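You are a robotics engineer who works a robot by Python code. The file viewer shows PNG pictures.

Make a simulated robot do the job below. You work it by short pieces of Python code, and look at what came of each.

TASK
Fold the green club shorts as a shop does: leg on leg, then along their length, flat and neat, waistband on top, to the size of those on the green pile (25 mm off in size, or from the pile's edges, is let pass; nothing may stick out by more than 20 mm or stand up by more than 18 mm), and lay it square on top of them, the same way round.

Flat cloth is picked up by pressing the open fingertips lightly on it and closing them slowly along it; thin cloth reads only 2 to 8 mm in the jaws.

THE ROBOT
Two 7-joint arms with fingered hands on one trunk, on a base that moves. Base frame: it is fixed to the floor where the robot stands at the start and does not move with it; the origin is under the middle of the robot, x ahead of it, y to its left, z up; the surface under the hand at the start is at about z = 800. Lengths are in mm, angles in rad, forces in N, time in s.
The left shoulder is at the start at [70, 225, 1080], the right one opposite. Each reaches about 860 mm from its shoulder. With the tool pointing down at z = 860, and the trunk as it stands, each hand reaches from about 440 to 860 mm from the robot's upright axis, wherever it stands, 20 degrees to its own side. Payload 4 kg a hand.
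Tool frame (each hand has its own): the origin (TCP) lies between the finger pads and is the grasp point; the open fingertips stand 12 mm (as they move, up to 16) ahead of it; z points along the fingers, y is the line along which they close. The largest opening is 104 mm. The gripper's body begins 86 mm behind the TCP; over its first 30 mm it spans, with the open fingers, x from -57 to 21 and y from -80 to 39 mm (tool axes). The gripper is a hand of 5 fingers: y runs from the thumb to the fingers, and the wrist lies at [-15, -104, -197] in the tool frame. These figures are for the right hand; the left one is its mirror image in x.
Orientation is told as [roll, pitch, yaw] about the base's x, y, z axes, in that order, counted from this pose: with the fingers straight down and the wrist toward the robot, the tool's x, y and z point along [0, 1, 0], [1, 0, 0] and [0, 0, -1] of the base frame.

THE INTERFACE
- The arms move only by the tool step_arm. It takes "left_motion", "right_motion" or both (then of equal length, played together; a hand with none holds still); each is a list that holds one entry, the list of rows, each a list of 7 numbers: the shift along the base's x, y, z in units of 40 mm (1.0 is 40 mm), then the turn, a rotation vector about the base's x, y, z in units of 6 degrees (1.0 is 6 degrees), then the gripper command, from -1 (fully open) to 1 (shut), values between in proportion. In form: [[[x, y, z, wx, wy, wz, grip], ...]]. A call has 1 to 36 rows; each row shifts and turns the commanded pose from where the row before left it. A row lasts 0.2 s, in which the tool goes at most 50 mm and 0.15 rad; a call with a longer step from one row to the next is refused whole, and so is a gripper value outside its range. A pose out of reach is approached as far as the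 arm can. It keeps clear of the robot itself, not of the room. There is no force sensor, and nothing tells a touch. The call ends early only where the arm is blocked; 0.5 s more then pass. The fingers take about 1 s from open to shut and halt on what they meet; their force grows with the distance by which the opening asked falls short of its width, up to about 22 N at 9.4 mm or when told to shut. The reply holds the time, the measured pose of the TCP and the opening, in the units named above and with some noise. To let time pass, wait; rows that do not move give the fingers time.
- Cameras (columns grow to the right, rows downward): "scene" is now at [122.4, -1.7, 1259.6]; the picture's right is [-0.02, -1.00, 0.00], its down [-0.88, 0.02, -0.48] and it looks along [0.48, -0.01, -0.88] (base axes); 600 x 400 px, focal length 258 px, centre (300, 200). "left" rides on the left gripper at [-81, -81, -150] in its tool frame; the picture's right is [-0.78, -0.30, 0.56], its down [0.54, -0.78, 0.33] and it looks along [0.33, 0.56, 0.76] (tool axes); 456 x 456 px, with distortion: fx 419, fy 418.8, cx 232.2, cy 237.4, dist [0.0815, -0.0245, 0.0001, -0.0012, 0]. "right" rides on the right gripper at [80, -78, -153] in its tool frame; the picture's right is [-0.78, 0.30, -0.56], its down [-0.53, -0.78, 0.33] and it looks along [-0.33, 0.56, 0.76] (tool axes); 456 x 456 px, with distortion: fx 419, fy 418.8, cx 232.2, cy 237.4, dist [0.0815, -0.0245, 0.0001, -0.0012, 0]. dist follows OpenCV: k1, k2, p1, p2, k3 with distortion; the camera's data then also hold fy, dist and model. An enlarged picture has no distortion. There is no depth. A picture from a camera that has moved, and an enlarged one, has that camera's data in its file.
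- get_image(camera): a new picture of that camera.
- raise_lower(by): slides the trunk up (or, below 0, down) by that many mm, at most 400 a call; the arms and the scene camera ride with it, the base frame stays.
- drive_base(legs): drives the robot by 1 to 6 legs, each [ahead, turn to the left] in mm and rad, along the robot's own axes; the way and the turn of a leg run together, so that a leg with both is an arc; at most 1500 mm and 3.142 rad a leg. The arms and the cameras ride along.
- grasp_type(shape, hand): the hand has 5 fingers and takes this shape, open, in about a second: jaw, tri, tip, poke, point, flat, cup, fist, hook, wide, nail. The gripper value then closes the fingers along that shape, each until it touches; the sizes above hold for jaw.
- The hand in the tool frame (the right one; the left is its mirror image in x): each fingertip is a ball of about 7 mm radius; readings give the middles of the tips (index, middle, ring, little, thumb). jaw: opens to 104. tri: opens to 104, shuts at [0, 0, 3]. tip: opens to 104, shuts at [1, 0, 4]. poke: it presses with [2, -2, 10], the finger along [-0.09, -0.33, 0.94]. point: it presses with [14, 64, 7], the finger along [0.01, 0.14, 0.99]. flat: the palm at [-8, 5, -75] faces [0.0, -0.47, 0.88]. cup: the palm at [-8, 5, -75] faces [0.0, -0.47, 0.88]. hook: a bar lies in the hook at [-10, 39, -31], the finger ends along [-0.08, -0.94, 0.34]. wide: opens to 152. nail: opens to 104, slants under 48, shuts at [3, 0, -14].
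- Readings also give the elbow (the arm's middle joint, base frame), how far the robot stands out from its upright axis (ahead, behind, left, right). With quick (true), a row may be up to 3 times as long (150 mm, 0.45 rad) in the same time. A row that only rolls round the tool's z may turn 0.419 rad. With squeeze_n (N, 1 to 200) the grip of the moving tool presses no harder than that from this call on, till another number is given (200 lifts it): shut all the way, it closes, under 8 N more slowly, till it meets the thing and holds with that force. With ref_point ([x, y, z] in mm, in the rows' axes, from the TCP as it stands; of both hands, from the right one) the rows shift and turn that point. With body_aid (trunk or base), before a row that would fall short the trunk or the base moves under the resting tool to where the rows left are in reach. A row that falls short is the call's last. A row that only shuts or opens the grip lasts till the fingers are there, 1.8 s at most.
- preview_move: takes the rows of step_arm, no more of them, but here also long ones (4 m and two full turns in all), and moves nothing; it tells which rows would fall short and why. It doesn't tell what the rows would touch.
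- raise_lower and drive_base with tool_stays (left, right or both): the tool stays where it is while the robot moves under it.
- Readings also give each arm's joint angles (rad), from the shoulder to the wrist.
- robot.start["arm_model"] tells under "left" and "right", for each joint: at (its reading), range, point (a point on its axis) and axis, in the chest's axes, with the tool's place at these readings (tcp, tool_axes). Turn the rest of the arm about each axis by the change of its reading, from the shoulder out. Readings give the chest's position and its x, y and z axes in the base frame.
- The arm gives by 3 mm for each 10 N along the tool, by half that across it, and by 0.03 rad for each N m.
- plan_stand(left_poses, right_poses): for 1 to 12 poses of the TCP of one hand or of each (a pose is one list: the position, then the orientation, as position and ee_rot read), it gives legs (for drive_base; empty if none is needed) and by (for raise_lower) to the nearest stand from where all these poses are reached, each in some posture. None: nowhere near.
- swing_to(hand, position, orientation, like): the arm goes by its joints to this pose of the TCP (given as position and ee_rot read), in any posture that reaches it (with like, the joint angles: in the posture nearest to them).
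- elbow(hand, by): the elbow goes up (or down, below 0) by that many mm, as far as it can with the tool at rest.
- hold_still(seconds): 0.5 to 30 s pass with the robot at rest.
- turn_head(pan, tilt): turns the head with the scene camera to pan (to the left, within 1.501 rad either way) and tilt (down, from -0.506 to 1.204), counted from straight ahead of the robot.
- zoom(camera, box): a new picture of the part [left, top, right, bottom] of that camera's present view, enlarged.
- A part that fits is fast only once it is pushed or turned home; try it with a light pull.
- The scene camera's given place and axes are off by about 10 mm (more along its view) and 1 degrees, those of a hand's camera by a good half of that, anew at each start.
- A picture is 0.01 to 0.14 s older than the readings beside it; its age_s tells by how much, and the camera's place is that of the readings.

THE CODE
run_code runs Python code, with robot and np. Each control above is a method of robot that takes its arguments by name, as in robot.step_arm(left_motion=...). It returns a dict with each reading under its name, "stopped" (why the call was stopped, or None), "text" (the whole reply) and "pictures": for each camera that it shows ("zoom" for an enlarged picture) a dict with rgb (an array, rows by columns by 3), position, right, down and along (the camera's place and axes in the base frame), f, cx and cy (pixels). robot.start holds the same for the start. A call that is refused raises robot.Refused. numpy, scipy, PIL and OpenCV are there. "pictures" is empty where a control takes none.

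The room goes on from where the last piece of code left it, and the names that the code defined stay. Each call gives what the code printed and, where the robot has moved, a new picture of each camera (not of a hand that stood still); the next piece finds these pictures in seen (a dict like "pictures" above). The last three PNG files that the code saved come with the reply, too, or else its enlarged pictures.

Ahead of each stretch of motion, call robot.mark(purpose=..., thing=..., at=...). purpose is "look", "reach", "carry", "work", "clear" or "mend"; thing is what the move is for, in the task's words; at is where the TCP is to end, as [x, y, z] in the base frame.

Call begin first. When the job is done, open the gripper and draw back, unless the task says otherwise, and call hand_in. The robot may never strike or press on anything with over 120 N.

Request:
begin()

```text
The code runs in /workdir/runs/start0.
clock: 0.0
left_position: [539.0, 155.0, 1066.8]
left_ee_rot: [0.0, 0.0, 0.002]
left_gripper_width: 103.8
left_shape: jaw
left_fingertips: [[-5.2, 58.3, 3.2], [10.3, 58.7, 4.0], [28.4, 59.8, 0.3], [43.2, 56.9, -19.5], [-0.4, -58.9, 2.4]]
left_joint angles: [1.431, 0.55, -0.761, 1.873, 0.986, -2.011, 0.915]
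left_elbow: [358.0, 386.0, 1054.0]
right_position: [512.6, -234.6, 1046.0]
right_ee_rot: [0.0, 0.0, 0.0]
right_gripper_width: 103.5
right_shape: jaw
right_fingertips: [[6.4, 57.7, 3.2], [-10.9, 58.8, 4.2], [-27.9, 58.7, -0.2], [-42.7, 57.1, -19.3], [-0.4, -58.7, 1.9]]
right_joint angles: [1.253, 0.745, -0.565, 2.014, 1.03, -2.011, 0.794]
right_elbow: [313.0, -441.0, 1018.0]
trunk travel left (down, up): [-575.0, 365.0]
robot x, y, heading: [1.3, 0.4, 0.002]
stands out: [620.0, 270.0, 460.0, 520.0]
chest position: [0.2, -0.0, 1079.9]
chest axes: [[1.0, 0.0, -0.0002], [0.0, 1.0, 0.0], [0.0002, 0.0, 1.0]]
head pan, tilt: [-0.023, 1.072]
at 0 s; pictures: scene, right, left
```

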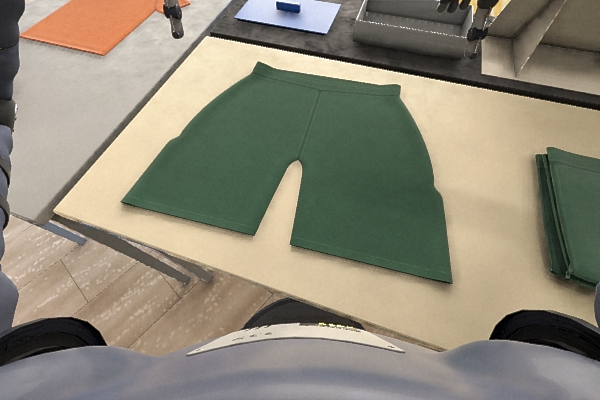

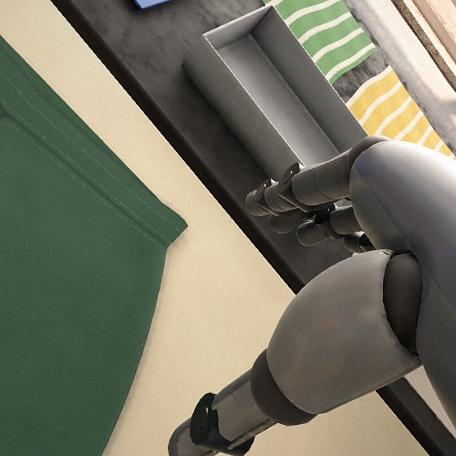

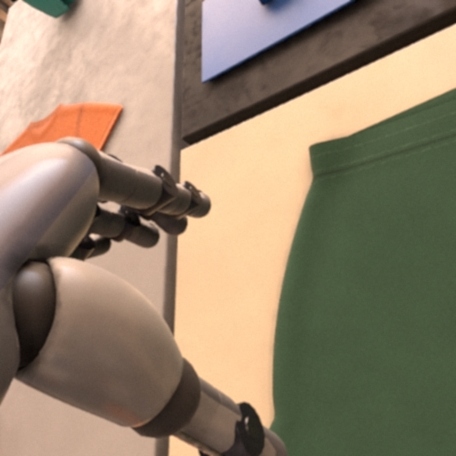

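```python
import numpy as np, json
from PIL import Image
print(robot.start.keys())
for k,v in robot.start['pictures'].items():
    print(k,{a:(b if a!='rgb' else b.shape) for a,b in v.items()})
print(robot.start['arm_model'])
print(robot.start['text'])
im=robot.start['pictures']['scene']['rgb']
Image.fromarray(im).resize((1500,1000),Image.LANCZOS).save('s0.png')
z=robot.zoom(camera='scene',box=[450,100,600,320])
print({a:(b if a!='rgb' else b.shape) for a,b in z['pictures']['zoom'].items()})
Image.fromarray(z['pictures']['zoom']['rgb']).save('z0.png')
```

```text
dict_keys(['stopped', 'text', 'clock', 'left_position', 'left_ee_rot', 'left_gripper_width', 'left_shape', 'left_fingertips', 'left_joint angles', 'left_elbow', 'right_position', 'right_ee_rot', 'right_gripper_width', 'right_shape', 'right_fingertips', 'right_joint angles', 'right_elbow', 'trunk travel left (down, up)', 'robot x, y, heading', 'stands out', 'chest position', 'chest axes', 'head pan, tilt', 'pictures', 'arm_model'])
scene {'position': array([ 122.4,   -1.7, 1259.6]), 'right': array([-0.0229, -0.9997,  0.    ]), 'down': array([-0.8781,  0.0201, -0.4781]), 'along': array([ 0.478 , -0.0109, -0.8783]), 'f': 258.1, 'cx': 300.0, 'cy': 200.0, 'age_s': 0.023, 'rgb': (400, 600, 3)}
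right {'position': array([ 434.6, -154.3, 1199.4]), 'right': array([ 0.2983, -0.7752,  0.5569]), 'down': array([-0.7763, -0.5365, -0.331 ]), 'along': array([ 0.5554, -0.3336, -0.7618]), 'f': 419.0, 'cx': 232.2, 'cy': 237.4, 'fy': 418.8, 'dist': array([ 0.0815, -0.0245,  0.0001, -0.0012,  0.    ]), 'model': 'radial', 'age_s': 0.042, 'rgb': (456, 456, 3)}
left {'position': array([ 458.6,   73. , 1217.5]), 'right': array([-0.2948, -0.7768, -0.5565]), 'down': array([-0.7786,  0.5329, -0.3314]), 'along': array([ 0.554 ,  0.3355, -0.7619]), 'f': 419.0, 'cx': 232.2, 'cy': 237.4, 'fy': 418.8, 'dist': array([ 0.0815, -0.0245,  0.0001, -0.0012,  0.    ]), 'model': 'radial', 'age_s': 0.043, 'rgb': (456, 456, 3)}
{'left': {'at': [1.43082, 0.54943, -0.76079, 1.87256, 0.98524, -2.01062, 0.91473], 'range': [[-1.15192, 2.96706], [-0.40143, 2.56563], [-2.56563, 2.56563], [0.03491, 2.51327], [-2.86234, 2.86234], [-2.00713, 2.00713], [-3.00197, 3.00197]], 'point': [[69.8, 155.0, 0.1], [69.8, 225.0, 0.1], [153.4, 276.7, -11.7], [357.6, 385.6, -25.8], [394.9, 321.0, 42.6], [434.0, 169.9, 184.3], [467.2, 170.0, 140.4]], 'axis': [[0.0, -1.0, 0.0], [0.1393, 0.0, 0.9903], [-0.8445, -0.5221, 0.1188], [0.2785, -0.6178, -0.7354], [-0.1857, 0.7166, -0.6723], [-0.6315, -0.6112, -0.4771], [-0.6022, -0.0011, 0.7984]], 'slides': [False, False, False, False, False, False, False], 'tcp': [538.6, 155.1, -12.9], 'tool_axes': [[-0.0018, 1.0, 0.0], [1.0, 0.0018, 0.0004], [0.0004, 0.0, -1.0]]}, 'right': {'at': [1.25367, 0.74526, -0.56479, 2.01376, 1.03027, -2.0101, 0.79465], 'range': [[-1.15192, 2.96706], [-0.40143, 2.56563], [-2.56563, 2.56563], [0.03491, 2.51327], [-2.86234, 2.86234], [-2.00713, 2.00713], [-3.00197, 3.00197]], 'point': [[69.8, -155.0, 0.1], [69.8, -225.0, 0.1], [138.9, -292.1, -22.6], [312.4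, -440.9, -61.7], [355.1, -385.7, 11.6], [407.8, -249.5, 163.6], [440.9, -249.5, 119.7]], 'axis': [[0.0, -1.0, 0.0], [-0.3116, 0.0, -0.9502], [0.6983, -0.6782, -0.229], [-0.3775, -0.6208, 0.6871], [0.2502, 0.646, 0.7211], [0.5702, -0.7003, 0.4295], [0.6018, 0.0001, -0.7986]], 'slides': [False, False, False, False, False, False, False], 'tcp': [512.2, -234.5, -33.6], 'tool_axes': [[-0.0003, 1.0, -0.0001], [1.0, 0.0003, 0.0], [0.0, -0.0001, -1.0]]}}
clock: 0.0
left_position: [539.0, 155.0, 1066.8]
left_ee_rot: [0.0, 0.0, 0.002]
left_gripper_width: 103.8
left_shape: jaw
left_fingertips: [[-5.2, 58.3, 3.2], [10.3, 58.7, 4.0], [28.4, 59.8, 0.3], [43.2, 56.9, -19.5], [-0.4, -58.9, 2.4]]
left_joint angles: [1.431, 0.55, -0.761, 1.873, 0.986, -2.011, 0.915]
left_elbow: [358.0, 386.0, 1054.0]
right_position: [512.6, -234.6, 1046.0]
right_ee_rot: [0.0, 0.0, 0.0]
right_gripper_width: 103.5
right_shape: jaw
right_fingertips: [[6.4, 57.7, 3.2], [-10.9, 58.8, 4.2], [-27.9, 58.7, -0.2], [-42.7, 57.1, -19.3], [-0.4, -58.7, 1.9]]
right_joint angles: [1.253, 0.745, -0.565, 2.014, 1.03, -2.011, 0.794]
right_elbow: [313.0, -441.0, 1018.0]
trunk travel left (down, up): [-575.0, 365.0]
robot x, y, heading: [1.3, 0.4, 0.002]
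stands out: [620.0, 270.0, 460.0, 520.0]
chest position: [0.2, -0.0, 1079.9]
chest axes: [[1.0, 0.0, -0.0002], [0.0, 1.0, 0.0], [0.0002, 0.0, 1.0]]
head pan, tilt: [-0.023, 1.072]
{'position': array([ 122.4,   -1.7, 1259.6]), 'right': array([-0.0229, -0.9997,  0.    ]), 'down': array([-0.8781,  0.0201, -0.4781]), 'along': array([ 0.478 , -0.0109, -0.8783]), 'f': 469.2, 'cx': 54.5, 'cy': 181.8, 'age_s': 0.023, 'rgb': (400, 600, 3)}
at 0 s; pictures: s0.png, z0.png
```

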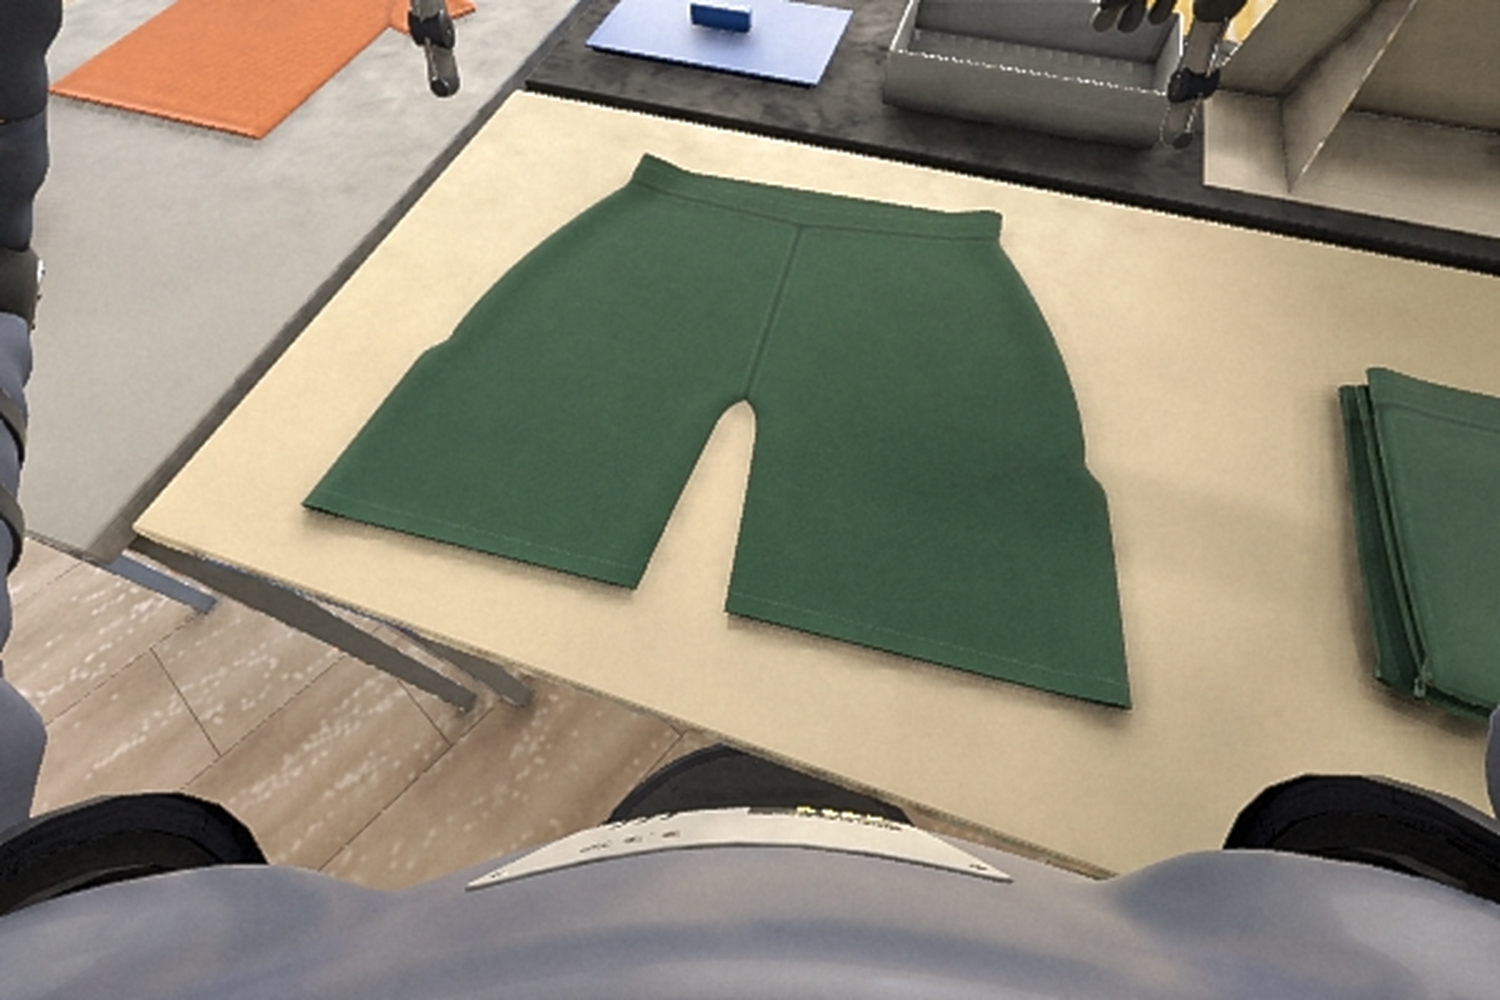

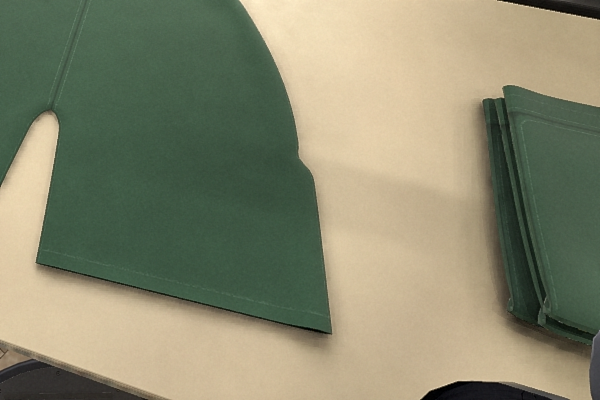

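```python
import cv2
S0=robot.start['pictures']
def ray(c,u,v):
    if 'dist' in c and c.get('dist') is not None:
        K=np.array([[c['f'],0,c['cx']],[0,c.get('fy',c['f']),c['cy']],[0,0,1]])
        p=cv2.undistortPoints(np.array([[[u,v]]],float),K,np.array(c['dist'],float))[0,0]
    else: p=[(u-c['cx'])/c['f'],(v-c['cy'])/c['f']]
    d=np.array(c['along'])+p[0]*np.array(c['right'])+p[1]*np.array(c['down'])
    return d/np.linalg.norm(d)
def bp(c,u,v,z=800):
    d=ray(c,u,v); o=np.array(c['position']); return o+d*(z-o[2])/d[2]
def proj(c,P):
    P=np.atleast_2d(np.array(P,float))-np.array(c['position'])
    x=P@np.array(c['right']);y=P@np.array(c['down']);w=P@np.array(c['along'])
    x=x/w;y=y/w
    if 'dist' in c and c.get('dist') is not None:
        k1,k2,p1,p2,k3=c['dist'];r2=x*x+y*y;f=1+k1*r2+k2*r2*r2+k3*r2**3
        x,y=x*f+2*p1*x*y+p2*(r2+2*x*x),y*f+p1*(r2+2*y*y)+2*p2*x*y
    return np.stack([c['cx']+c['f']*x,c['cy']+c.get('fy',c['f'])*y],-1)
def tri(obs):
    A=np.zeros((3,3));b=np.zeros(3)
    for c,u,v in obs:
        d=ray(c,u,v);M=np.eye(3)-np.outer(d,d);A+=M;b+=M@np.array(c['position'])
    P=np.linalg.solve(A,b)
    return P,[np.round(proj(c,P)[0]-[u,v],1) for c,u,v in obs]
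def ortho(c,x0,x1,y0,y1,z=800,s=1.5,grid=50):
    xs=np.arange(x1,x0,-1/s);ys=np.arange(y1,y0,-1/s)
    X,Y=np.meshgrid(xs,ys,indexing='ij')
    uv=proj(c,np.stack([X.ravel(),Y.ravel(),np.full(X.size,z)],-1)).reshape(X.shape+(2,)).astype(np.float32)
    im=cv2.remap(np.ascontiguousarray(c['rgb']),uv[...,0],uv[...,1],cv2.INTER_CUBIC)
    if grid:
        for x in range(int(np.ceil(x0/grid)*grid),int(x1),grid):
            r=int((x1-x)*s);im[r:r+1]=(im[r:r+1]*0.6+np.array([255,0,0])*0.4);cv2.putText(im,str(x),(2,r-2),0,0.4,(255,255,255),1)
        for y in range(int(np.ceil(y0/grid)*grid),int(y1),grid):
            r=int((y1-y)*s);im[:,r:r+1]=(im[:,r:r+1]*0.6+np.array([255,0,0])*0.4);cv2.putText(im,str(y),(r+2,12),0,0.4,(255,255,255),1)
    return im
# zoom pictures of the shorts before turning the head
Z={}
Z['a']=robot.zoom(camera='scene',box=[110,50,470,290])['pictures']['zoom']
for nm,box in dict(wl=[230,45,305,95],wr=[360,65,435,115],hl=[105,170,180,220],hr=[400,250,475,300],cr=[225,150,375,250]).items():
    Z[nm]=robot.zoom(camera='scene',box=box)['pictures']['zoom']
robot.mark(purpose='look',thing='green pile',at=[512,-234,1046])
r=robot.turn_head(pan=-0.75,tilt=1.0)
print(r['text'])
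S1=robot.get_image(camera='scene')['pictures']['scene']
Image.fromarray(S1['rgb']).resize((1500,1000),Image.LANCZOS).save('s1.png')
Image.fromarray(ortho(S0['scene'],100,800,-600,500,s=1.2)).save('o0.png')
```

```text
clock: 1.5
left_position: [539.0, 155.0, 1066.8]
left_ee_rot: [0.0, 0.0, 0.002]
left_gripper_width: 103.8
left_shape: jaw
left_fingertips: [[-5.2, 58.3, 3.2], [10.3, 58.7, 4.0], [28.4, 59.8, 0.3], [43.2, 56.9, -19.5], [-0.4, -58.9, 2.4]]
left_joint angles: [1.431, 0.55, -0.761, 1.873, 0.986, -2.011, 0.915]
left_elbow: [358.0, 386.0, 1054.0]
right_position: [512.6, -234.6, 1046.1]
right_ee_rot: [0.0, 0.0, 0.0]
right_gripper_width: 103.5
right_shape: jaw
right_fingertips: [[6.4, 57.7, 3.2], [-10.9, 58.8, 4.2], [-27.9, 58.7, -0.2], [-42.7, 57.1, -19.3], [-0.4, -58.7, 1.9]]
right_joint angles: [1.253, 0.745, -0.565, 2.014, 1.03, -2.011, 0.794]
right_elbow: [313.0, -441.0, 1018.0]
trunk travel left (down, up): [-575.0, 365.0]
robot x, y, heading: [1.3, 0.4, 0.002]
stands out: [620.0, 270.0, 460.0, 520.0]
chest position: [0.2, -0.0, 1079.9]
chest axes: [[1.0, 0.0, -0.0002], [0.0, 1.0, 0.0], [0.0002, 0.0, 1.0]]
head pan, tilt: [-0.749, 0.998]
at 1 s; pictures: scene, s1.png, o0.png
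```

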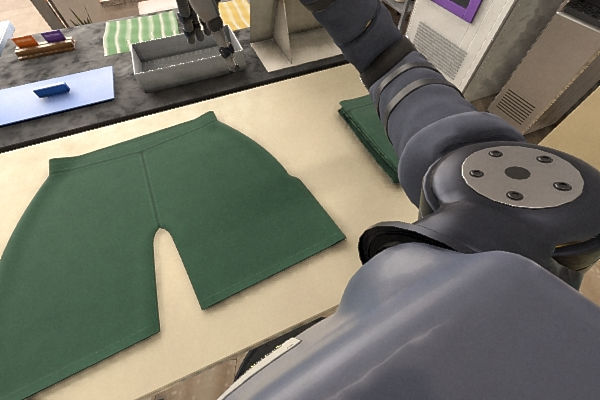

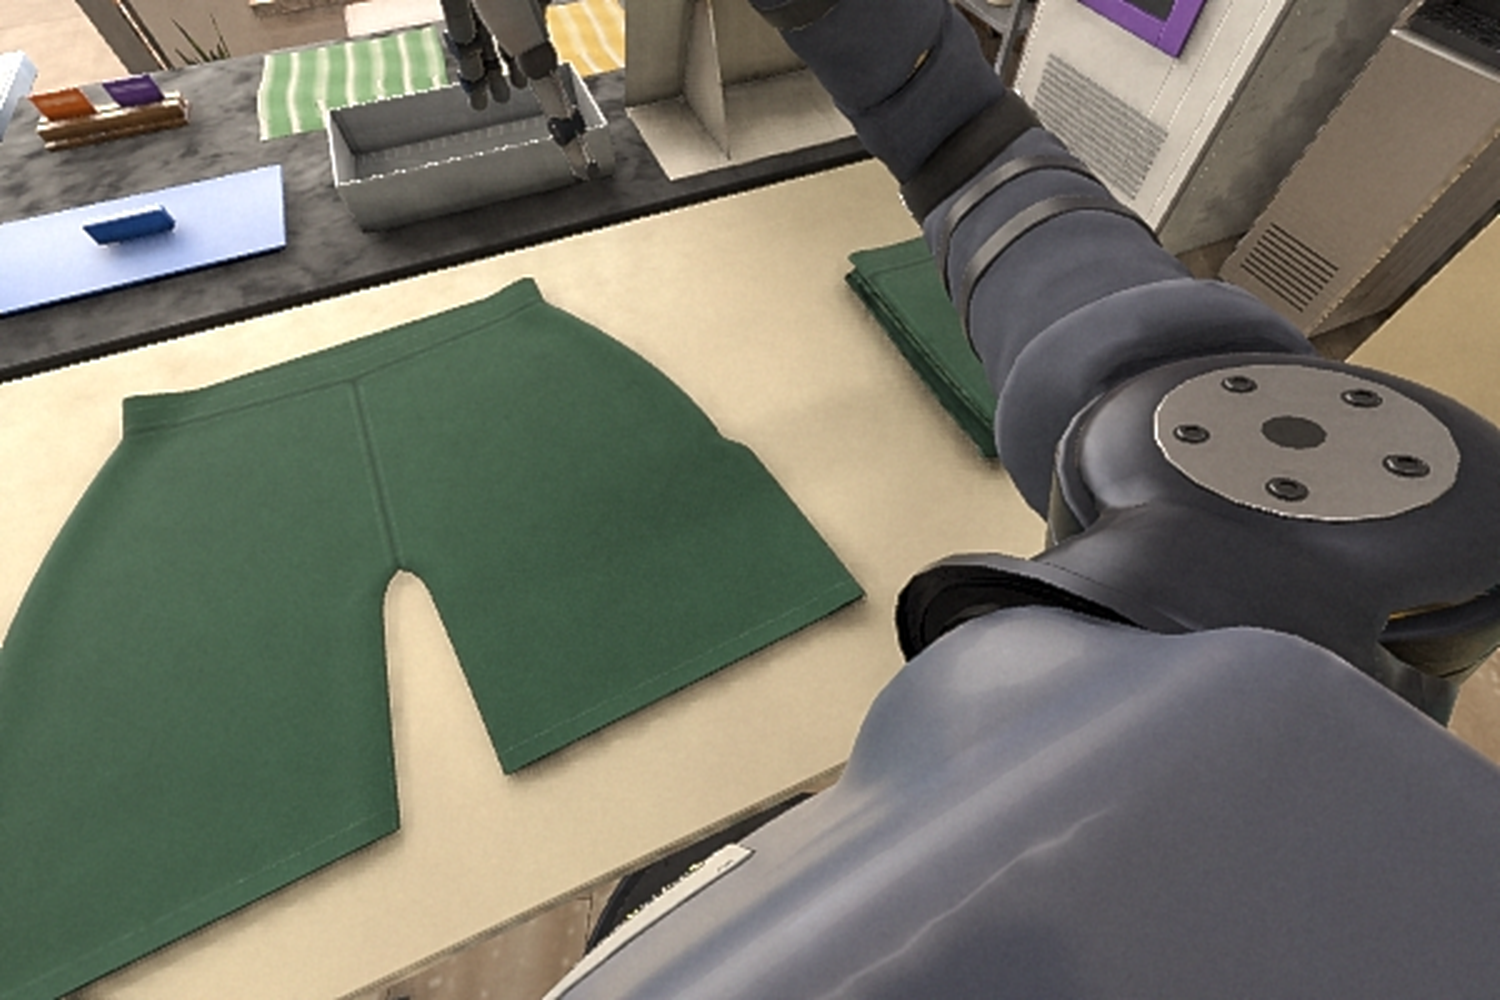

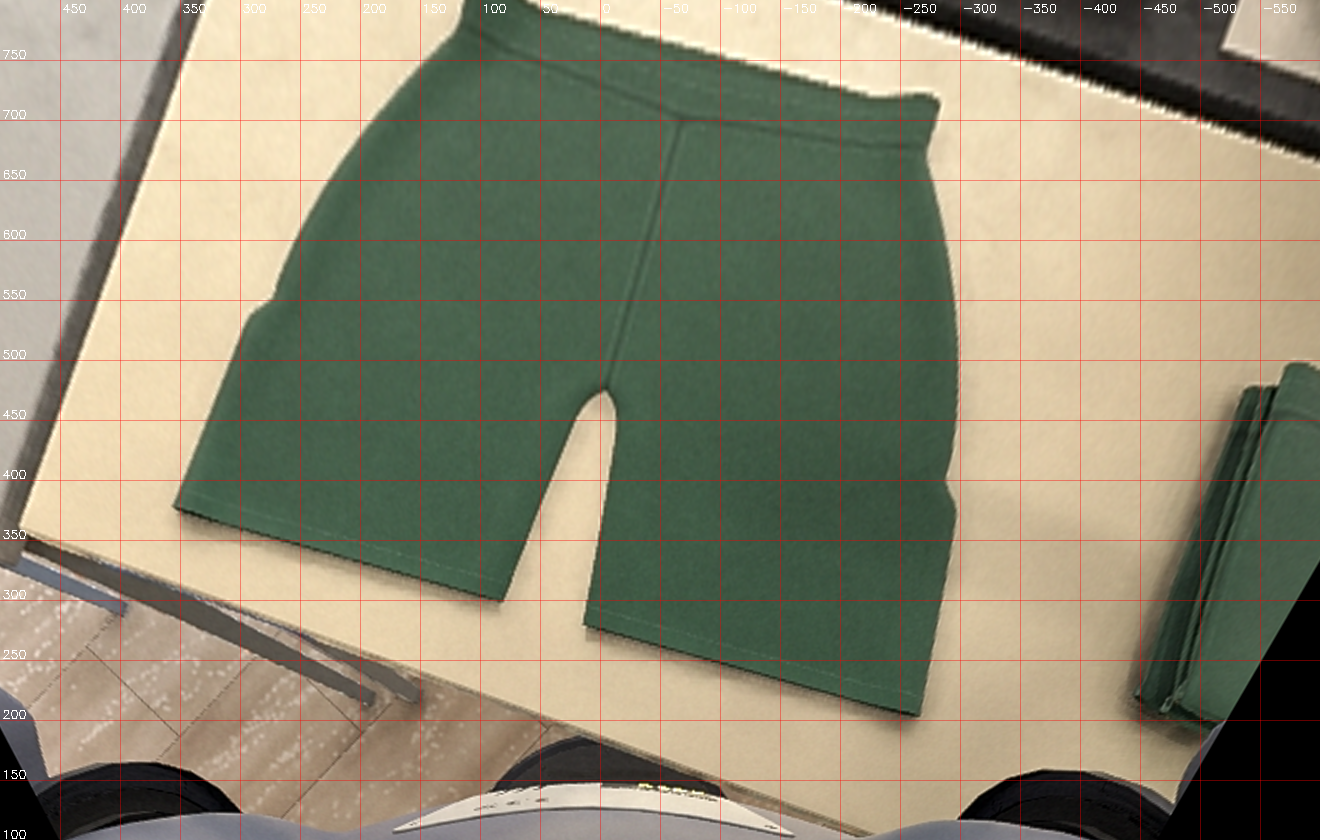

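```python
def tile(ims,cols=2):
    h=max(i.shape[0] for i in ims);w=max(i.shape[1] for i in ims)
    rows=(len(ims)+cols-1)//cols
    out=np.zeros((rows*h,cols*w,3),np.uint8)
    for k,i in enumerate(ims):
        out[(k//cols)*h:(k//cols)*h+i.shape[0],(k%cols)*w:(k%cols)*w+i.shape[1]]=i
    return out
Z['p1']=robot.zoom(camera='scene',box=[320,85,420,150])['pictures']['zoom']
Z['p2']=robot.zoom(camera='scene',box=[340,135,430,195])['pictures']['zoom']
Image.fromarray(tile([Z[k]['rgb'] for k in ['wl','wr','hl','hr']])).save('t0.png')
Image.fromarray(tile([Z[k]['rgb'] for k in ['cr','a','p1','p2']])).save('t1.png')
Image.fromarray(tile([cv2.resize(S0[k]['rgb'],None,fx=1.6,fy=1.6,interpolation=cv2.INTER_CUBIC) for k in ['left','right']])).save('t2.png')
```

```text
at 1 s; pictures: t0.png, t1.png, t2.png
```

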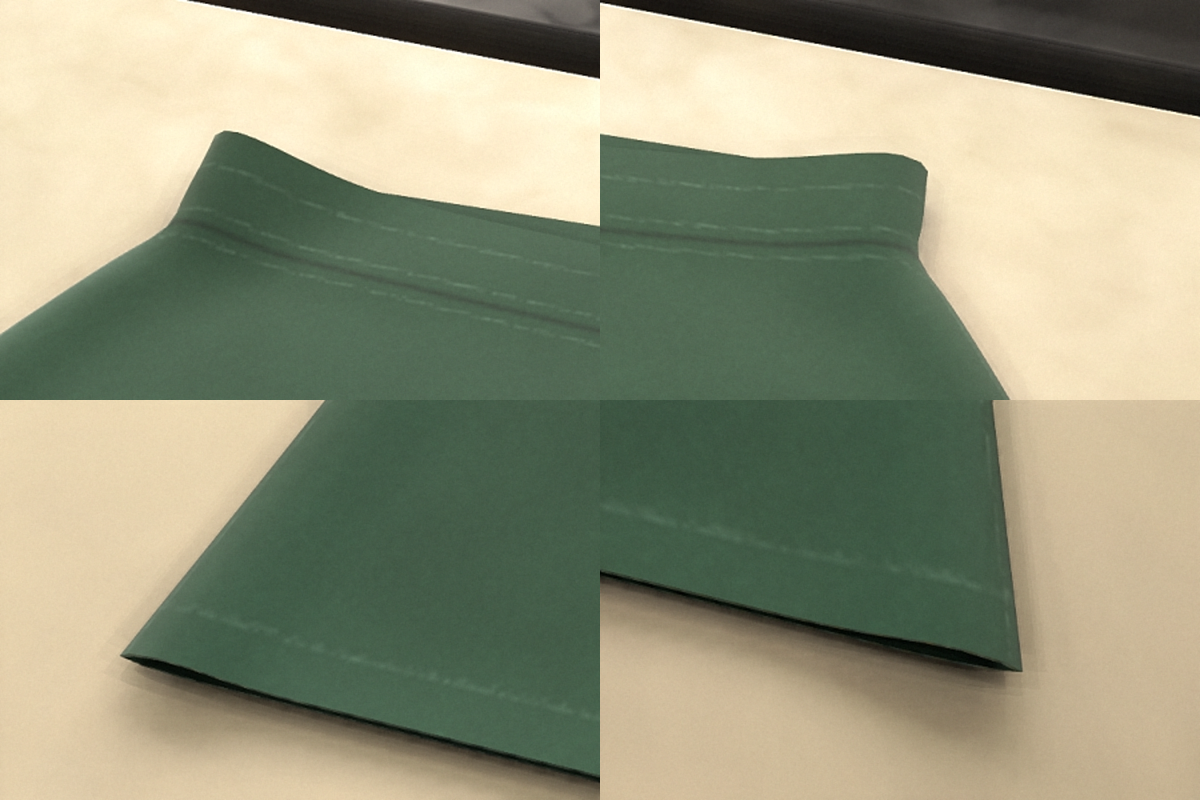

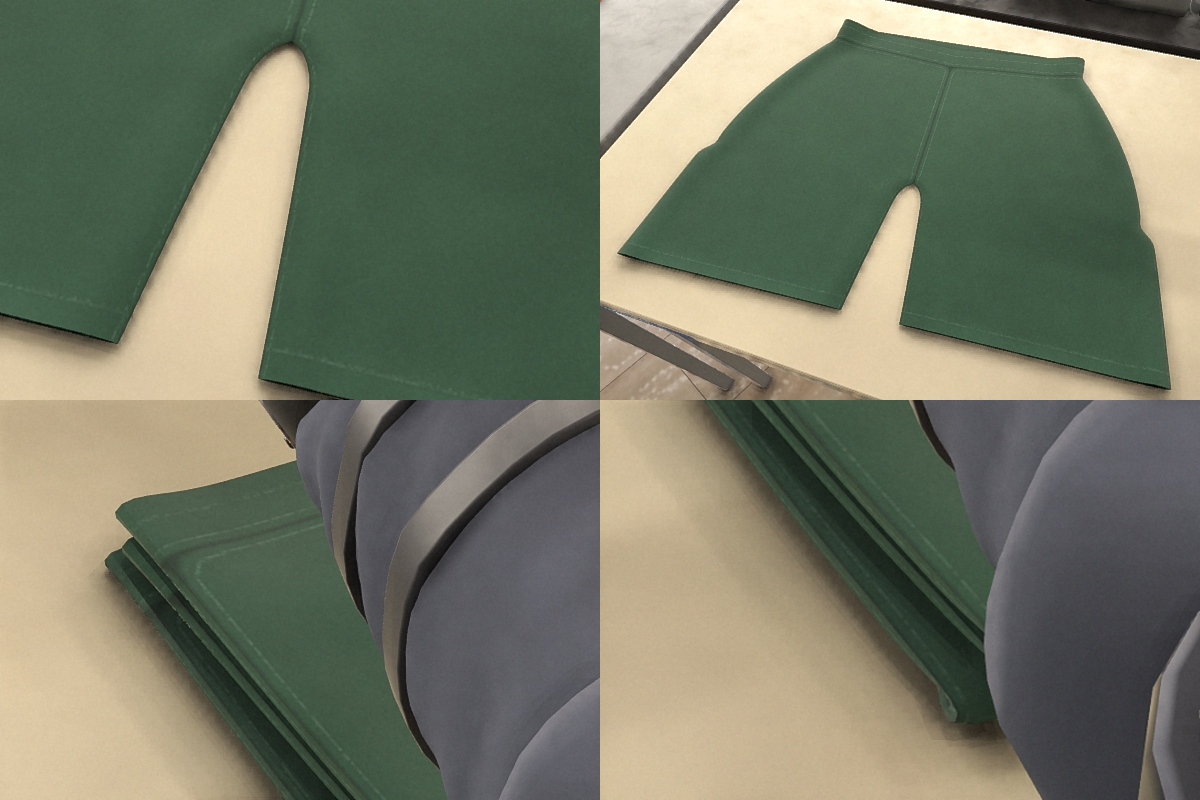

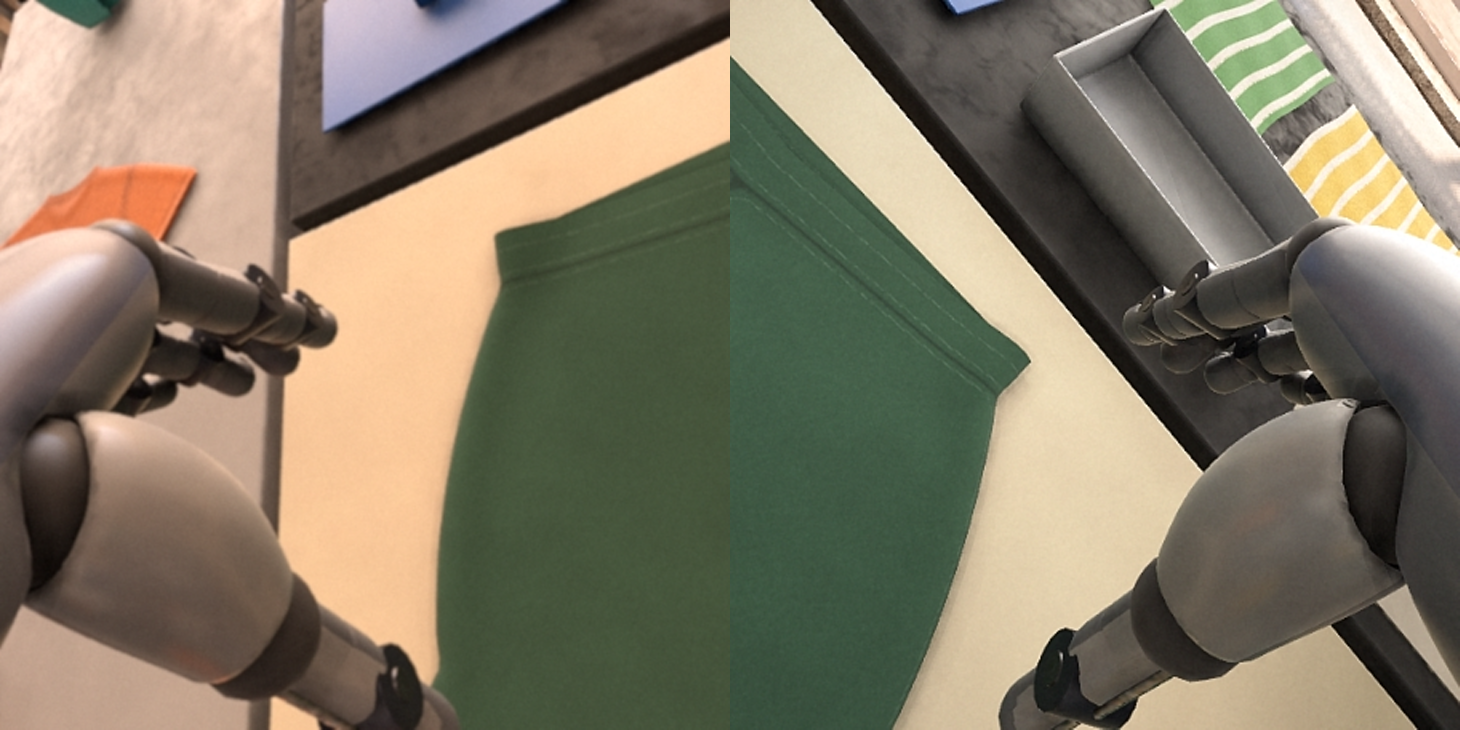

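```python
sc=S0['scene'];L=S0['left'];R=S0['right']
print('table corner',tri([(sc,520/2.5-0.5,91/2.5-.5),(L,290/1.6-.5,239/1.6-.5)]))
print('wl top',tri([(Z['wl'],218,133),(L,496/1.6-.5,234/1.6-.5)]))
print('wl seam',tri([(Z['wl'],174,222),(L,500/1.6-.5,284/1.6-.5)]))
print('wr top',tri([(Z['wr'],327,171),(R,(1030-730)/1.6-.5,361/1.6-.5)]))
print('wr seam',tri([(Z['wr'],318,252),(R,(997-730)/1.6-.5,397/1.6-.5)]))
print('centre seam',tri([(Z['a'],350,67),(R,(736-730)/1.6-.5,184/1.6-.5)]))
print('blue corner',tri([(sc,586/2.5-.5,45/2.5-.5),(L,323/1.6-.5,130/1.6-.5)]))
for nm,c,u,v in [('hemLL',Z['hl'],121,256),('hemRR',Z['hr'],422,271),('hemLi',Z['cr'],118,342),('hemRi',Z['cr'],260,378),('crotch',Z['cr'],292,42),('wc',Z['a'],350,67),('wl',Z['wl'],218,133),('wr',Z['wr'],327,171)]:
    print(nm,bp(c,u,v,800).round(),bp(c,u,v,810).round())
for nm,u,v in [('tnl',133,526),('tnr',1110,876),('tfl',520,91),('tfr',1499,273)]:
    print(nm,bp(sc,u/2.5-.5,v/2.5-.5).round())
Image.fromarray(tile([ortho(S0['scene'],150,900,-400,450,s=0.9),ortho(S1,150,900,-800,50,s=0.9),ortho(L,450,1000,-100,500,s=1.2),ortho(R,450,1000,-500,100,s=1.2)])).save('o1.png')
```

```text
table corner (array([954.43005485, 273.54686109, 804.62792203]), [array([-3.1, -0.8]), array([ 5.1, -2.7])])
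wl top (array([798.38342914, 106.28912467, 817.16514298]), [array([-16.7,   3.2]), array([ 3.5, -3.7])])
wl seam (array([764.40737631, 121.87098658, 808.04131807]), [array([-20.5,   2.5]), array([ 4.5, -4.1])])
wr top (array([ 686.44775325, -267.30966794,  821.34973744]), [array([-13.7,  -5.1]), array([2.1, 3.5])])
wr seam (array([ 648.75609359, -257.10218051,  821.27300598]), [array([-12.5,  -4.3]), array([2. , 3.2])])
centre seam (array([677.57880155, -64.04181531, 819.7060344 ]), [array([-0.6, -0.6]), array([0.5, 1.3])])
blue corner (array([1057.55917978,  200.92300162,  802.28283337]), [array([-2.2,  0. ]), array([ 3.2, -3.1])])
hemLL [376. 356. 800.] [371. 348. 810.]
hemRR [ 202. -267.  800.] [ 200. -261.  810.]
hemLi [298.  80. 800.] [294.  78. 810.]
hemRi [279.  13. 800.] [276.  13. 810.]
crotch [472.  -5. 800.] [464.  -5. 810.]
wc [701. -68. 800.] [689. -66. 810.]
wl [826. 105. 800.] [811. 102. 810.]
wr [ 711. -284.  800.] [ 698. -278.  810.]
tnl [361. 484. 800.]
tnr [ 105. -222.  800.]
tfl [958. 266. 800.]
tfr [ 616. -764.  800.]
at 1 s; pictures: o1.png
```

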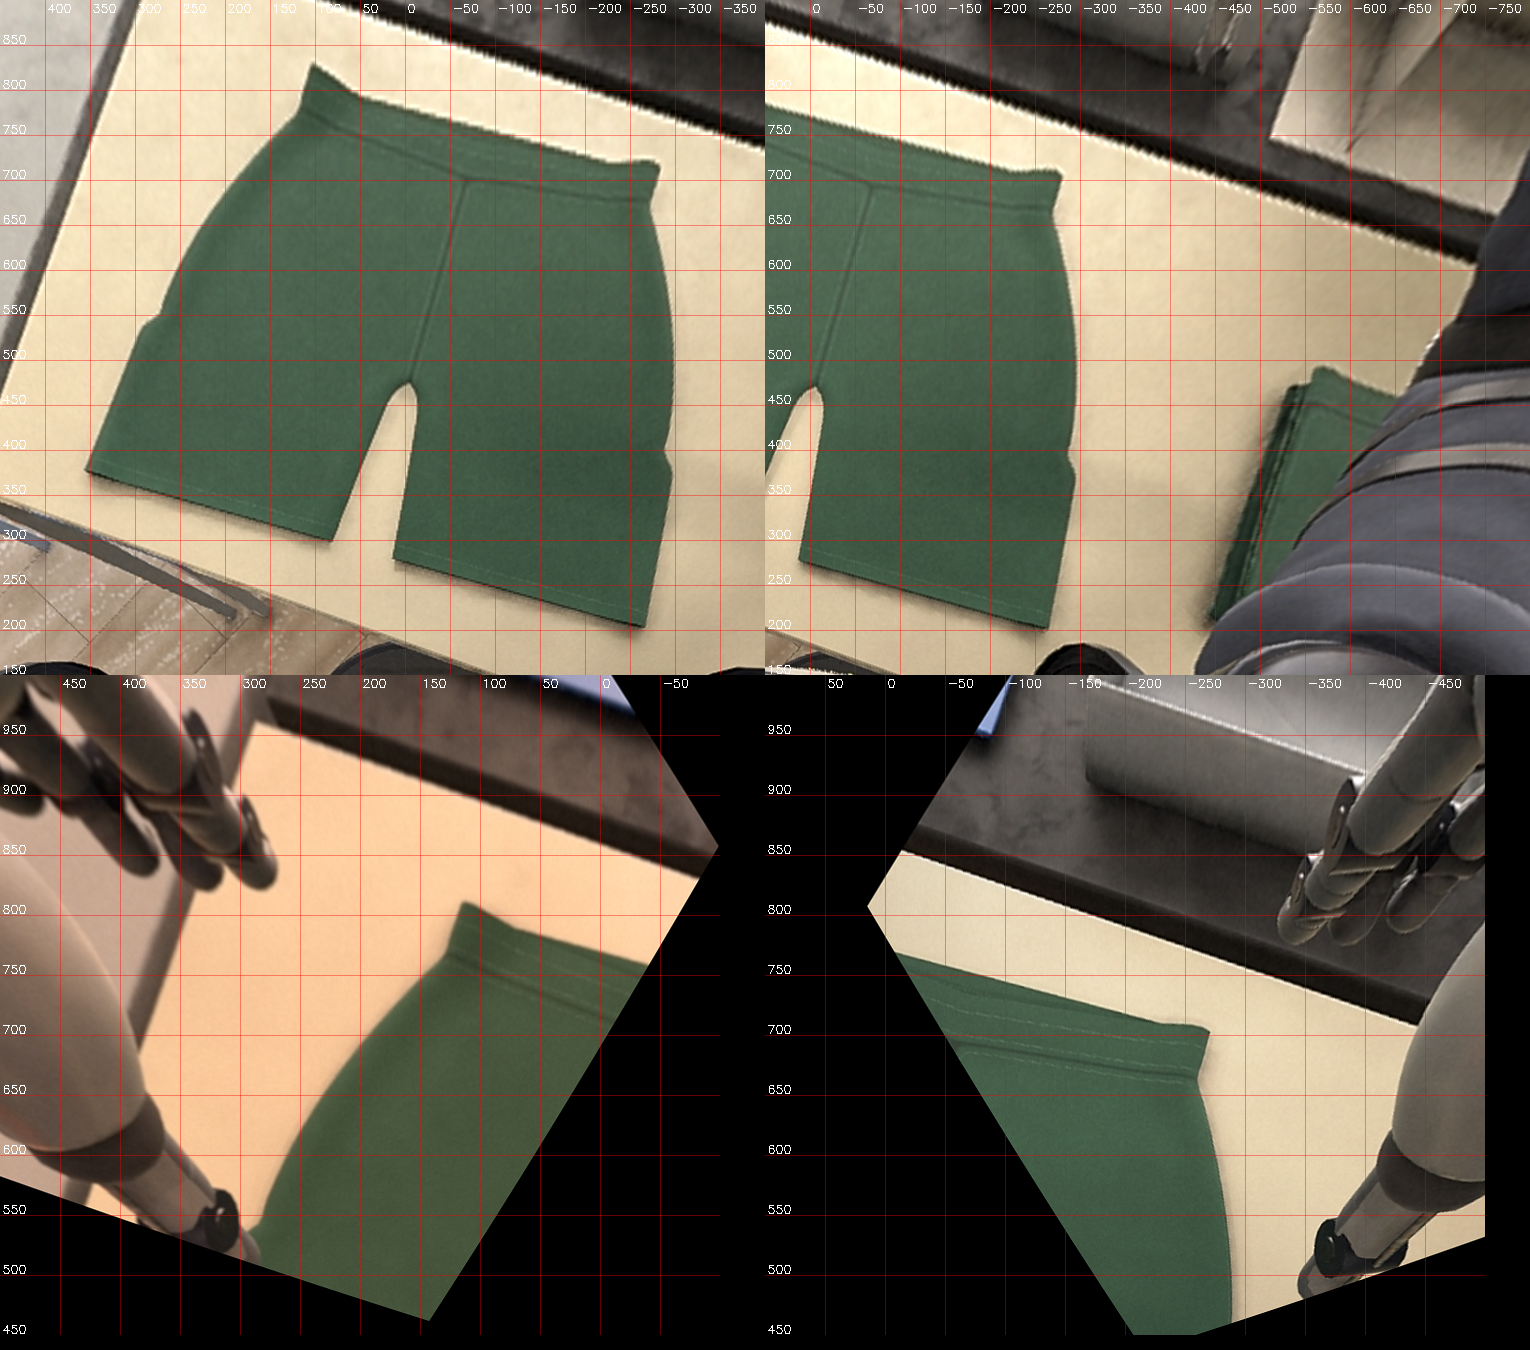

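```python
from scipy.spatial.transform import Rotation as Rot
from scipy.optimize import least_squares
AM=robot.start['arm_model']
R0=np.array([[0,1,0],[1,0,0],[0,0,-1.]]).T
def Rz(a): c,s=np.cos(a),np.sin(a); return np.array([[c,-s,0],[s,c,0],[0,0,1.]])
def Rx(a): c,s=np.cos(a),np.sin(a); return np.array([[1.,0,0],[0,c,-s],[0,s,c]])
def Ry(a): c,s=np.cos(a),np.sin(a); return np.array([[c,0,s],[0,1.,0],[-s,0,c]])
def rpy2R(e): return Rot.from_euler('xyz',e).as_matrix()@R0
def R2rpy(R): return Rot.from_matrix(R@R0.T).as_euler('xyz')
def rod(a,t):
    K=np.array([[0,-a[2],a[1]],[a[2],0,-a[0]],[-a[1],a[0],0]]);return np.eye(3)+np.sin(t)*K+(1-np.cos(t))*K@K
M={h:dict(at=np.array(AM[h]['at']),rg=np.array(AM[h]['range']),pt=np.array(AM[h]['point']),ax=np.array(AM[h]['axis'])/np.linalg.norm(AM[h]['axis'],axis=1)[:,None],tcp=np.array(AM[h]['tcp']),R=np.array(AM[h]['tool_axes']).T) for h in AM}
def fk(h,q):
    m=M[h];R=np.eye(3);t=np.zeros(3);P=[];A=[]
    for i in range(7):
        P.append(R@m['pt'][i]+t);A.append(R@m['ax'][i])
        Ri=rod(m['ax'][i],q[i]-m['at'][i]);t=t+R@(m['pt'][i]-Ri@m['pt'][i]);R=R@Ri
    return R@m['tcp']+t,R@m['R'],np.array(P),np.array(A)
def ik(h,p,Rt,q0=None,it=60,marg=0.05):
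    m=M[h];q=(m['at'] if q0 is None else q0).copy();lo=m['rg'][:,0]+marg;hi=m['rg'][:,1]-marg
    q=np.clip(q,lo,hi)
    for k in range(it):
        x,R,P,A=fk(h,q)
        e=np.r_[(p-x)/300,Rot.from_matrix(Rt@R.T).as_rotvec()]
        if np.abs(e).max()<1e-3:break
        J=np.vstack([np.cross(A,x-P).T/300,A.T]);act=np.ones(7)
        for _ in range(3):
            Ja=J*act;dq=Ja.T@np.linalg.solve(Ja@Ja.T+0.003*np.eye(6),e)
            bad=((q<=lo+1e-6)&(dq<0))|((q>=hi-1e-6)&(dq>0))
            if not bad.any():break
            act[bad]=0
        n=np.abs(dq).max()
        if n>0.3:dq*=0.3/n
        q=np.clip(q+dq,lo,hi)
    x,R,P,A=fk(h,q)
    return q,np.linalg.norm(p-x),np.linalg.norm(Rot.from_matrix(Rt@R.T).as_rotvec())
def balls(h,q):
    x,R,P,A=fk(h,q);sg=1 if h=='right' else -1;B=[]
    for a in np.linspace(0.15,1,7):B.append(np.r_[P[1]+(P[3]-P[1])*a,58])
    for a in np.linspace(0,1,7):B.append(np.r_[P[3]+(P[5]-P[3])*a,48])
    for v,rr in [([-15,-60,-140],48),([-15,-20,-90],55),([-15,0,-40],45),([80,-78,-160],35)]:
        B.append(np.r_[x+R@(np.array(v)*[sg,1,1]),rr])
    return np.array(B)
def clear(ql,qr):
    a=balls('left',ql);b=balls('right',qr)
    d=(np.linalg.norm(a[:,None,:3]-b[None,:,:3],axis=2)-a[:,None,3]-b[None,:,3]).min()
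    t=min((np.hypot(c[7:,0],c[7:,1])-c[7:,3]-150).min() for c in (a,b))
    return d,t
# shorts frame
HC=np.array([287,46.]);TH=np.radians(-15.5)
def st(s,t,z): return np.r_[HC+Rz(TH)[:2,:2]@[s,t],z]
def tochest(p,R,stand):
    x,y,hd,z=stand;return Rz(-hd)@(p-np.array([x,y,z])),Rz(-hd)@R
def toolR(yaw,roll=0,pitch=0):  # relative to the shorts' axis
    return Rz(TH)@Rx(np.radians(roll))@Ry(np.radians(pitch))@Rz(np.radians(yaw))@R0
for px in [(185,282),(210,280),(84,243)]: print('leg foot',bp(sc,*px,z=0).round())
print('base front',bp(sc,290,298,z=250).round())
def trial(stand,ph,yl,yr,q=None,rl=0,rr=0,sH=45,sW=445,pl=0,pr=0):
    a=np.radians(ph)
    pL=st(sH,295*np.cos(a),815+275*np.sin(a));pR=st(sW,180*np.cos(a),815+165*np.sin(a))
    ql,e1,e2=ik('left',*tochest(pL,toolR(yl,rl,pl),stand),q0=None if q is None else q[0])
    qr,e3,e4=ik('right',*tochest(pR,toolR(yr,rr,pr),stand),q0=None if q is None else q[1])
    return (ql,qr),np.round([e1,e2*57,e3,e4*57,*clear(ql,qr)]).astype(int)
for hd in [0,15,30,45]:
  for z in [1080,1200]:
    for back in [0,100,200]:
        h=np.radians(hd);stand=(-back*np.cos(h),-back*np.sin(h),h,z);q=None;out=[]
        for ph,yl,yr in [(0,-65,70),(45,-75,75),(90,-90,80),(135,-100,85),(180,-105,90)]:
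            q,e=trial(stand,ph,yl,yr,q);out.append(' '.join('%3d'%v for v in e))
        print(hd,z,back,' | '.join(out))
```

```text
leg foot [378. 537.   0.]
leg foot [385. 420.   0.]
leg foot [ 584. 1088.    0.]
base front [261.  32. 250.]
0 1080 0   0   0  45   3 239 213 |   0   0  50   8 201 198 |   0   0  11   2 124 119 |   0   0  29   4 -17  59 |   0   0  25   4   8  79
0 1080 100   0   0 130   7 207 215 |   0   0 104   7 178 237 |   0   0  67   5 152 211 |   0   0  45   4  20 157 |   0   0  48   4  29 167
0 1080 200   0   0 220  10 198 217 |   0   0 191  10 156 239 |   0   0 150  10  89 266 |   0   0 124   9  26 224 |   0   0 128   9  31 169
0 1200 0   0   0  68   2 229 180 |   0   0  50   7 202 199 |   0   0  16   2 133 119 |   0   0  28   4   9  59 |   0   0   9   1  48  79
0 1200 100   0   0 158   6 204 203 |   0   0 112   6 174 233 |   0   0  65   4 153 211 |   0   0  47   4  37 157 |   0   0  68   5  73 149
0 1200 200   0   0 250   8 192 205 |   0   0 203   9 152 233 |   0   0 151   9  83 265 |   0   0 130   8  32 224 |   5   1 149   9  42 163
15 1080 0   0   0   0   0 264 264 |   0   0   0   0 243 254 |   0   0   0   0 188 119 |   0   0   0   0  11  59 |  45   7   0   0  57  73
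15 1080 100   0   0  79   5 224 259 |   0   0  55   4 204 278 |   0   0  45   8 104 217 |   0   0   3   0 -14 149 |  26   4   0   0  38 146
15 1080 200   0   0 170   8 207 256 |   0   0 142   8 170 276 |   0   0 100   7 126 246 |   0   0  73   6  38 188 |  32   5  75   5  67 185
15 1200 0   0   0  15   2 255 234 |   0   0  22   3 263 254 |   0   0  52   7 123 119 |   0   0  60   9  -2  59 |  39   5  39   5  74  69
15 1200 100   0   0 105   4 217 246 |   0   0  60   4 202 274 |   0   0  56   9 109 217 |   0   0   2   0   9 149 |  34   5  56   8  69 144
15 1200 200  45   8 200   7 170 243 |  23   3 152   7 166 258 |  51   7  99   6  85 190 | 162  17  76   5 148 185 | 194  22  95   6 222 148
30 1080 0   0   0   0   0 264 291 |   0   0   0   0 243 254 |   0   0   0   0 153 119 |  20   2   0   0 -13  44 |  95  11   0   0 101  30
30 1080 100   0   0  24   2 250 275 |   0   0   3   0 241 276 |   0   0   0   0 184 218 |  11   2   0   0  31 129 |  70   9   0   0  88  92
30 1080 200  45   4 114   6 219 243 |  25   2  87   6 200 219 |  48   6  47   4 192 168 | 235  20  63  12 219 181 | 287  30  16   2 310 167
30 1200 0   0   0   0   0 264 271 |   0   0   0   0 243 254 |   0   0   0   0 157 119 |  38   8   0   0  51  58 |  97   9   0   0 153  21
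30 1200 100   0   0  48   2 237 250 |   0   0   5   1 239 276 |   0   0   0   0 195 218 |  14   3   0   0  68 134 |  97  12   0   0 168  93
30 1200 200  63   5 142   5 208 234 |  15   2  94   5 193 233 |   0   0  43   3 176 215 |  20   4  58   9  33 185 |  81   9  40   2 135 137
45 1080 0   0   0   0   0 264 245 |   0   0   0   0 243 242 |   0   0   0   0 105 119 |  69   8   0   0 -47   1 | 144  13   0   0 100 -43
45 1080 100  34   7   0   0 238 189 |  25   3   0   0 260 179 | 189  19   0   0 312 167 | 391  30   0   0 341 184 | 387  45   0   0 343 129
45 1080 200  86   8  55   3 258 225 |  61   6  31   3 254 210 |  42   2   0   0 200 181 |  46  12   0   0  92 170 | 118  21   0   0 158 141
45 1200 0   0   0   0   0 264 221 |   0   0   0   0 243 241 |   0   0   0   0 110 118 |  86  15   0   0  49  27 | 166  16   0   0 163 -56
45 1200 100  30   2   0   0 272 189 |  32   4   0   0 261 186 | 200  19   0   0 325 185 | 363  34   0   0 341 172 | 325  42   0   0 339  58
45 1200 200 101   8  78   3 242 197 |  50   4  33   1 245 188 | 134  15  12   2 286 184 | 300  29  28   4 317 182 | 299  36  11   1 320 108
at 1 s; pictures: none, as the robot has not moved
```

```python
import time
def opt_pose(stand,pL,pR,RL,RR,q0,marg=0.06,wc=1.0,dmin=45):
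    pl,Rl=tochest(pL,RL,stand);pr,Rr=tochest(pR,RR,stand)
    def f(q):
        a=fk('left',q[:7]);b=fk('right',q[7:]);d,t=clear(q[:7],q[7:])
        return np.r_[a[0]-pl,300*Rot.from_matrix(Rl@a[1].T).as_rotvec(),b[0]-pr,300*Rot.from_matrix(Rr@b[1].T).as_rotvec(),wc*max(0,dmin-d),wc*max(0,10-t),0.5*(q-q0)]
    lo=np.r_[M['left']['rg'][:,0],M['right']['rg'][:,0]]+marg;hi=np.r_[M['left']['rg'][:,1],M['right']['rg'][:,1]]-marg
    lo[3]=lo[10]=0.25
    s=least_squares(f,np.clip(q0,lo+1e-3,hi-1e-3),bounds=(lo,hi),max_nfev=25)
    e=f(s.x)
    return s.x,np.round([np.linalg.norm(e[:3]),np.linalg.norm(e[3:6])/300*57,np.linalg.norm(e[6:9]),np.linalg.norm(e[9:12])/300*57,*clear(s.x[:7],s.x[7:])]).astype(int)
t0=time.time()
for hd,z,back in [(8,1080,0),(8,1150,0),(8,1220,0),(15,1080,40),(15,1160,40),(12,1160,0)]:
        h=np.radians(hd);stand=(-back*np.cos(h),-back*np.sin(h),h,z);q=np.r_[M['left']['at'],M['right']['at']];out=[]
        for ph,yl,yr in [(0,-65,60),(45,-70,65),(90,-80,70),(135,-85,75),(180,-90,80)]:
            a=np.radians(ph)
            pL=st(45,295*np.cos(a),815+275*np.sin(a));pR=st(445,180*np.cos(a),815+165*np.sin(a))
            q,e=opt_pose(stand,pL,pR,toolR(yl),toolR(yr),q);out.append(' '.join('%3d'%v for v in e))
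            if ph in(0,180):out[-1]+=' '+str(q.round(2))
        print(hd,z,back,'\n   '+'\n   '.join(out),time.time()-t0)
```

```text
8 1080 0 
     0   0   4   0 247 226 [ 0.6   0.98 -0.49  1.83  1.68 -1.5  -0.97  1.37 -0.15 -0.72  0.25  0.91
 -0.95 -0.41]
     0   0   0   0 229 244
     0   0   0   0 193  99
     0   0   0   0  45  38
     0   0   0   0  50  64 [ 1.44 -0.33 -1.7   1.63  1.45 -0.85 -0.01  1.14  0.89 -1.03  1.17  1.73
 -1.2  -0.87] 1.307140588760376
8 1150 0 
     0   0  12   1 242 219 [ 0.55  1.   -0.64  1.76  1.66 -1.33 -1.09  1.26 -0.14 -0.74  0.25  0.92
 -0.83 -0.44]
     0   0   0   0 229 244
     0   0   0   0 186  99
     0   0   0   0  45  38
     0   0   0   0  59  64 [ 1.21 -0.32 -1.75  1.56  1.28 -0.86 -0.08  0.85  0.73 -0.6   1.08  1.44
 -1.28 -0.98] 2.558046817779541
8 1220 0 
     0   0  27   3 237 211 [ 0.56  0.99 -0.84  1.65  1.68 -1.16 -1.22  1.15 -0.13 -0.82  0.25  0.98
 -0.7  -0.46]
     0   0   0   0 229 244
     0   0   0   0 194  99
     0   0   0   0  46  38
     0   0   0   0  71  64 [ 0.99 -0.29 -1.77  1.44  1.16 -0.86 -0.22  0.75  0.6  -0.45  0.93  1.31
 -1.25 -1.13] 3.7453980445861816
15 1080 40 
     0   0  12   1 242 250 [ 0.93  0.78 -0.81  1.56  1.69 -1.51 -1.06  1.38 -0.   -0.82  0.25  1.04
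 -0.92 -0.41]
     0   0   0   0 229 277
     0   0   0   0 194 139
     0   0   0   0  45  72
    13   2   0   0  64  80 [ 1.25 -0.34 -1.57  1.54  1.43 -1.01 -0.28  1.13  0.97 -1.01  1.08  1.77
 -1.2  -0.93] 4.895669937133789
15 1160 40 
     0   0  22   2 237 244 [ 0.82  0.75 -0.86  1.47  1.63 -1.39 -1.19  1.27  0.01 -1.    0.25  1.21
 -0.76 -0.43]
     0   0   0   0 229 278
     0   0   0   0 200 139
     0   0   0   0  51  72
     8   1   0   0  87  82 [ 0.96 -0.34 -1.57  1.43  1.22 -1.06 -0.42  0.91  0.86 -0.77  0.97  1.63
 -1.17 -1.04] 6.1596901416778564
12 1160 0 
     0   0   2   0 248 231 [ 0.63  0.89 -0.71  1.69  1.61 -1.37 -1.11  1.24 -0.07 -0.71  0.25  0.92
 -0.84 -0.45]
     0   0   0   0 229 244
     0   0   0   0 187  99
     0   0   0   0  45  38
     2   0   0   0  80  61 [ 0.9  -0.34 -1.57  1.51  1.09 -1.11 -0.28  0.81  0.88 -0.71  1.14  1.59
 -1.17 -0.97] 7.537287712097168
at 1 s; pictures: none, as the robot has not moved
```

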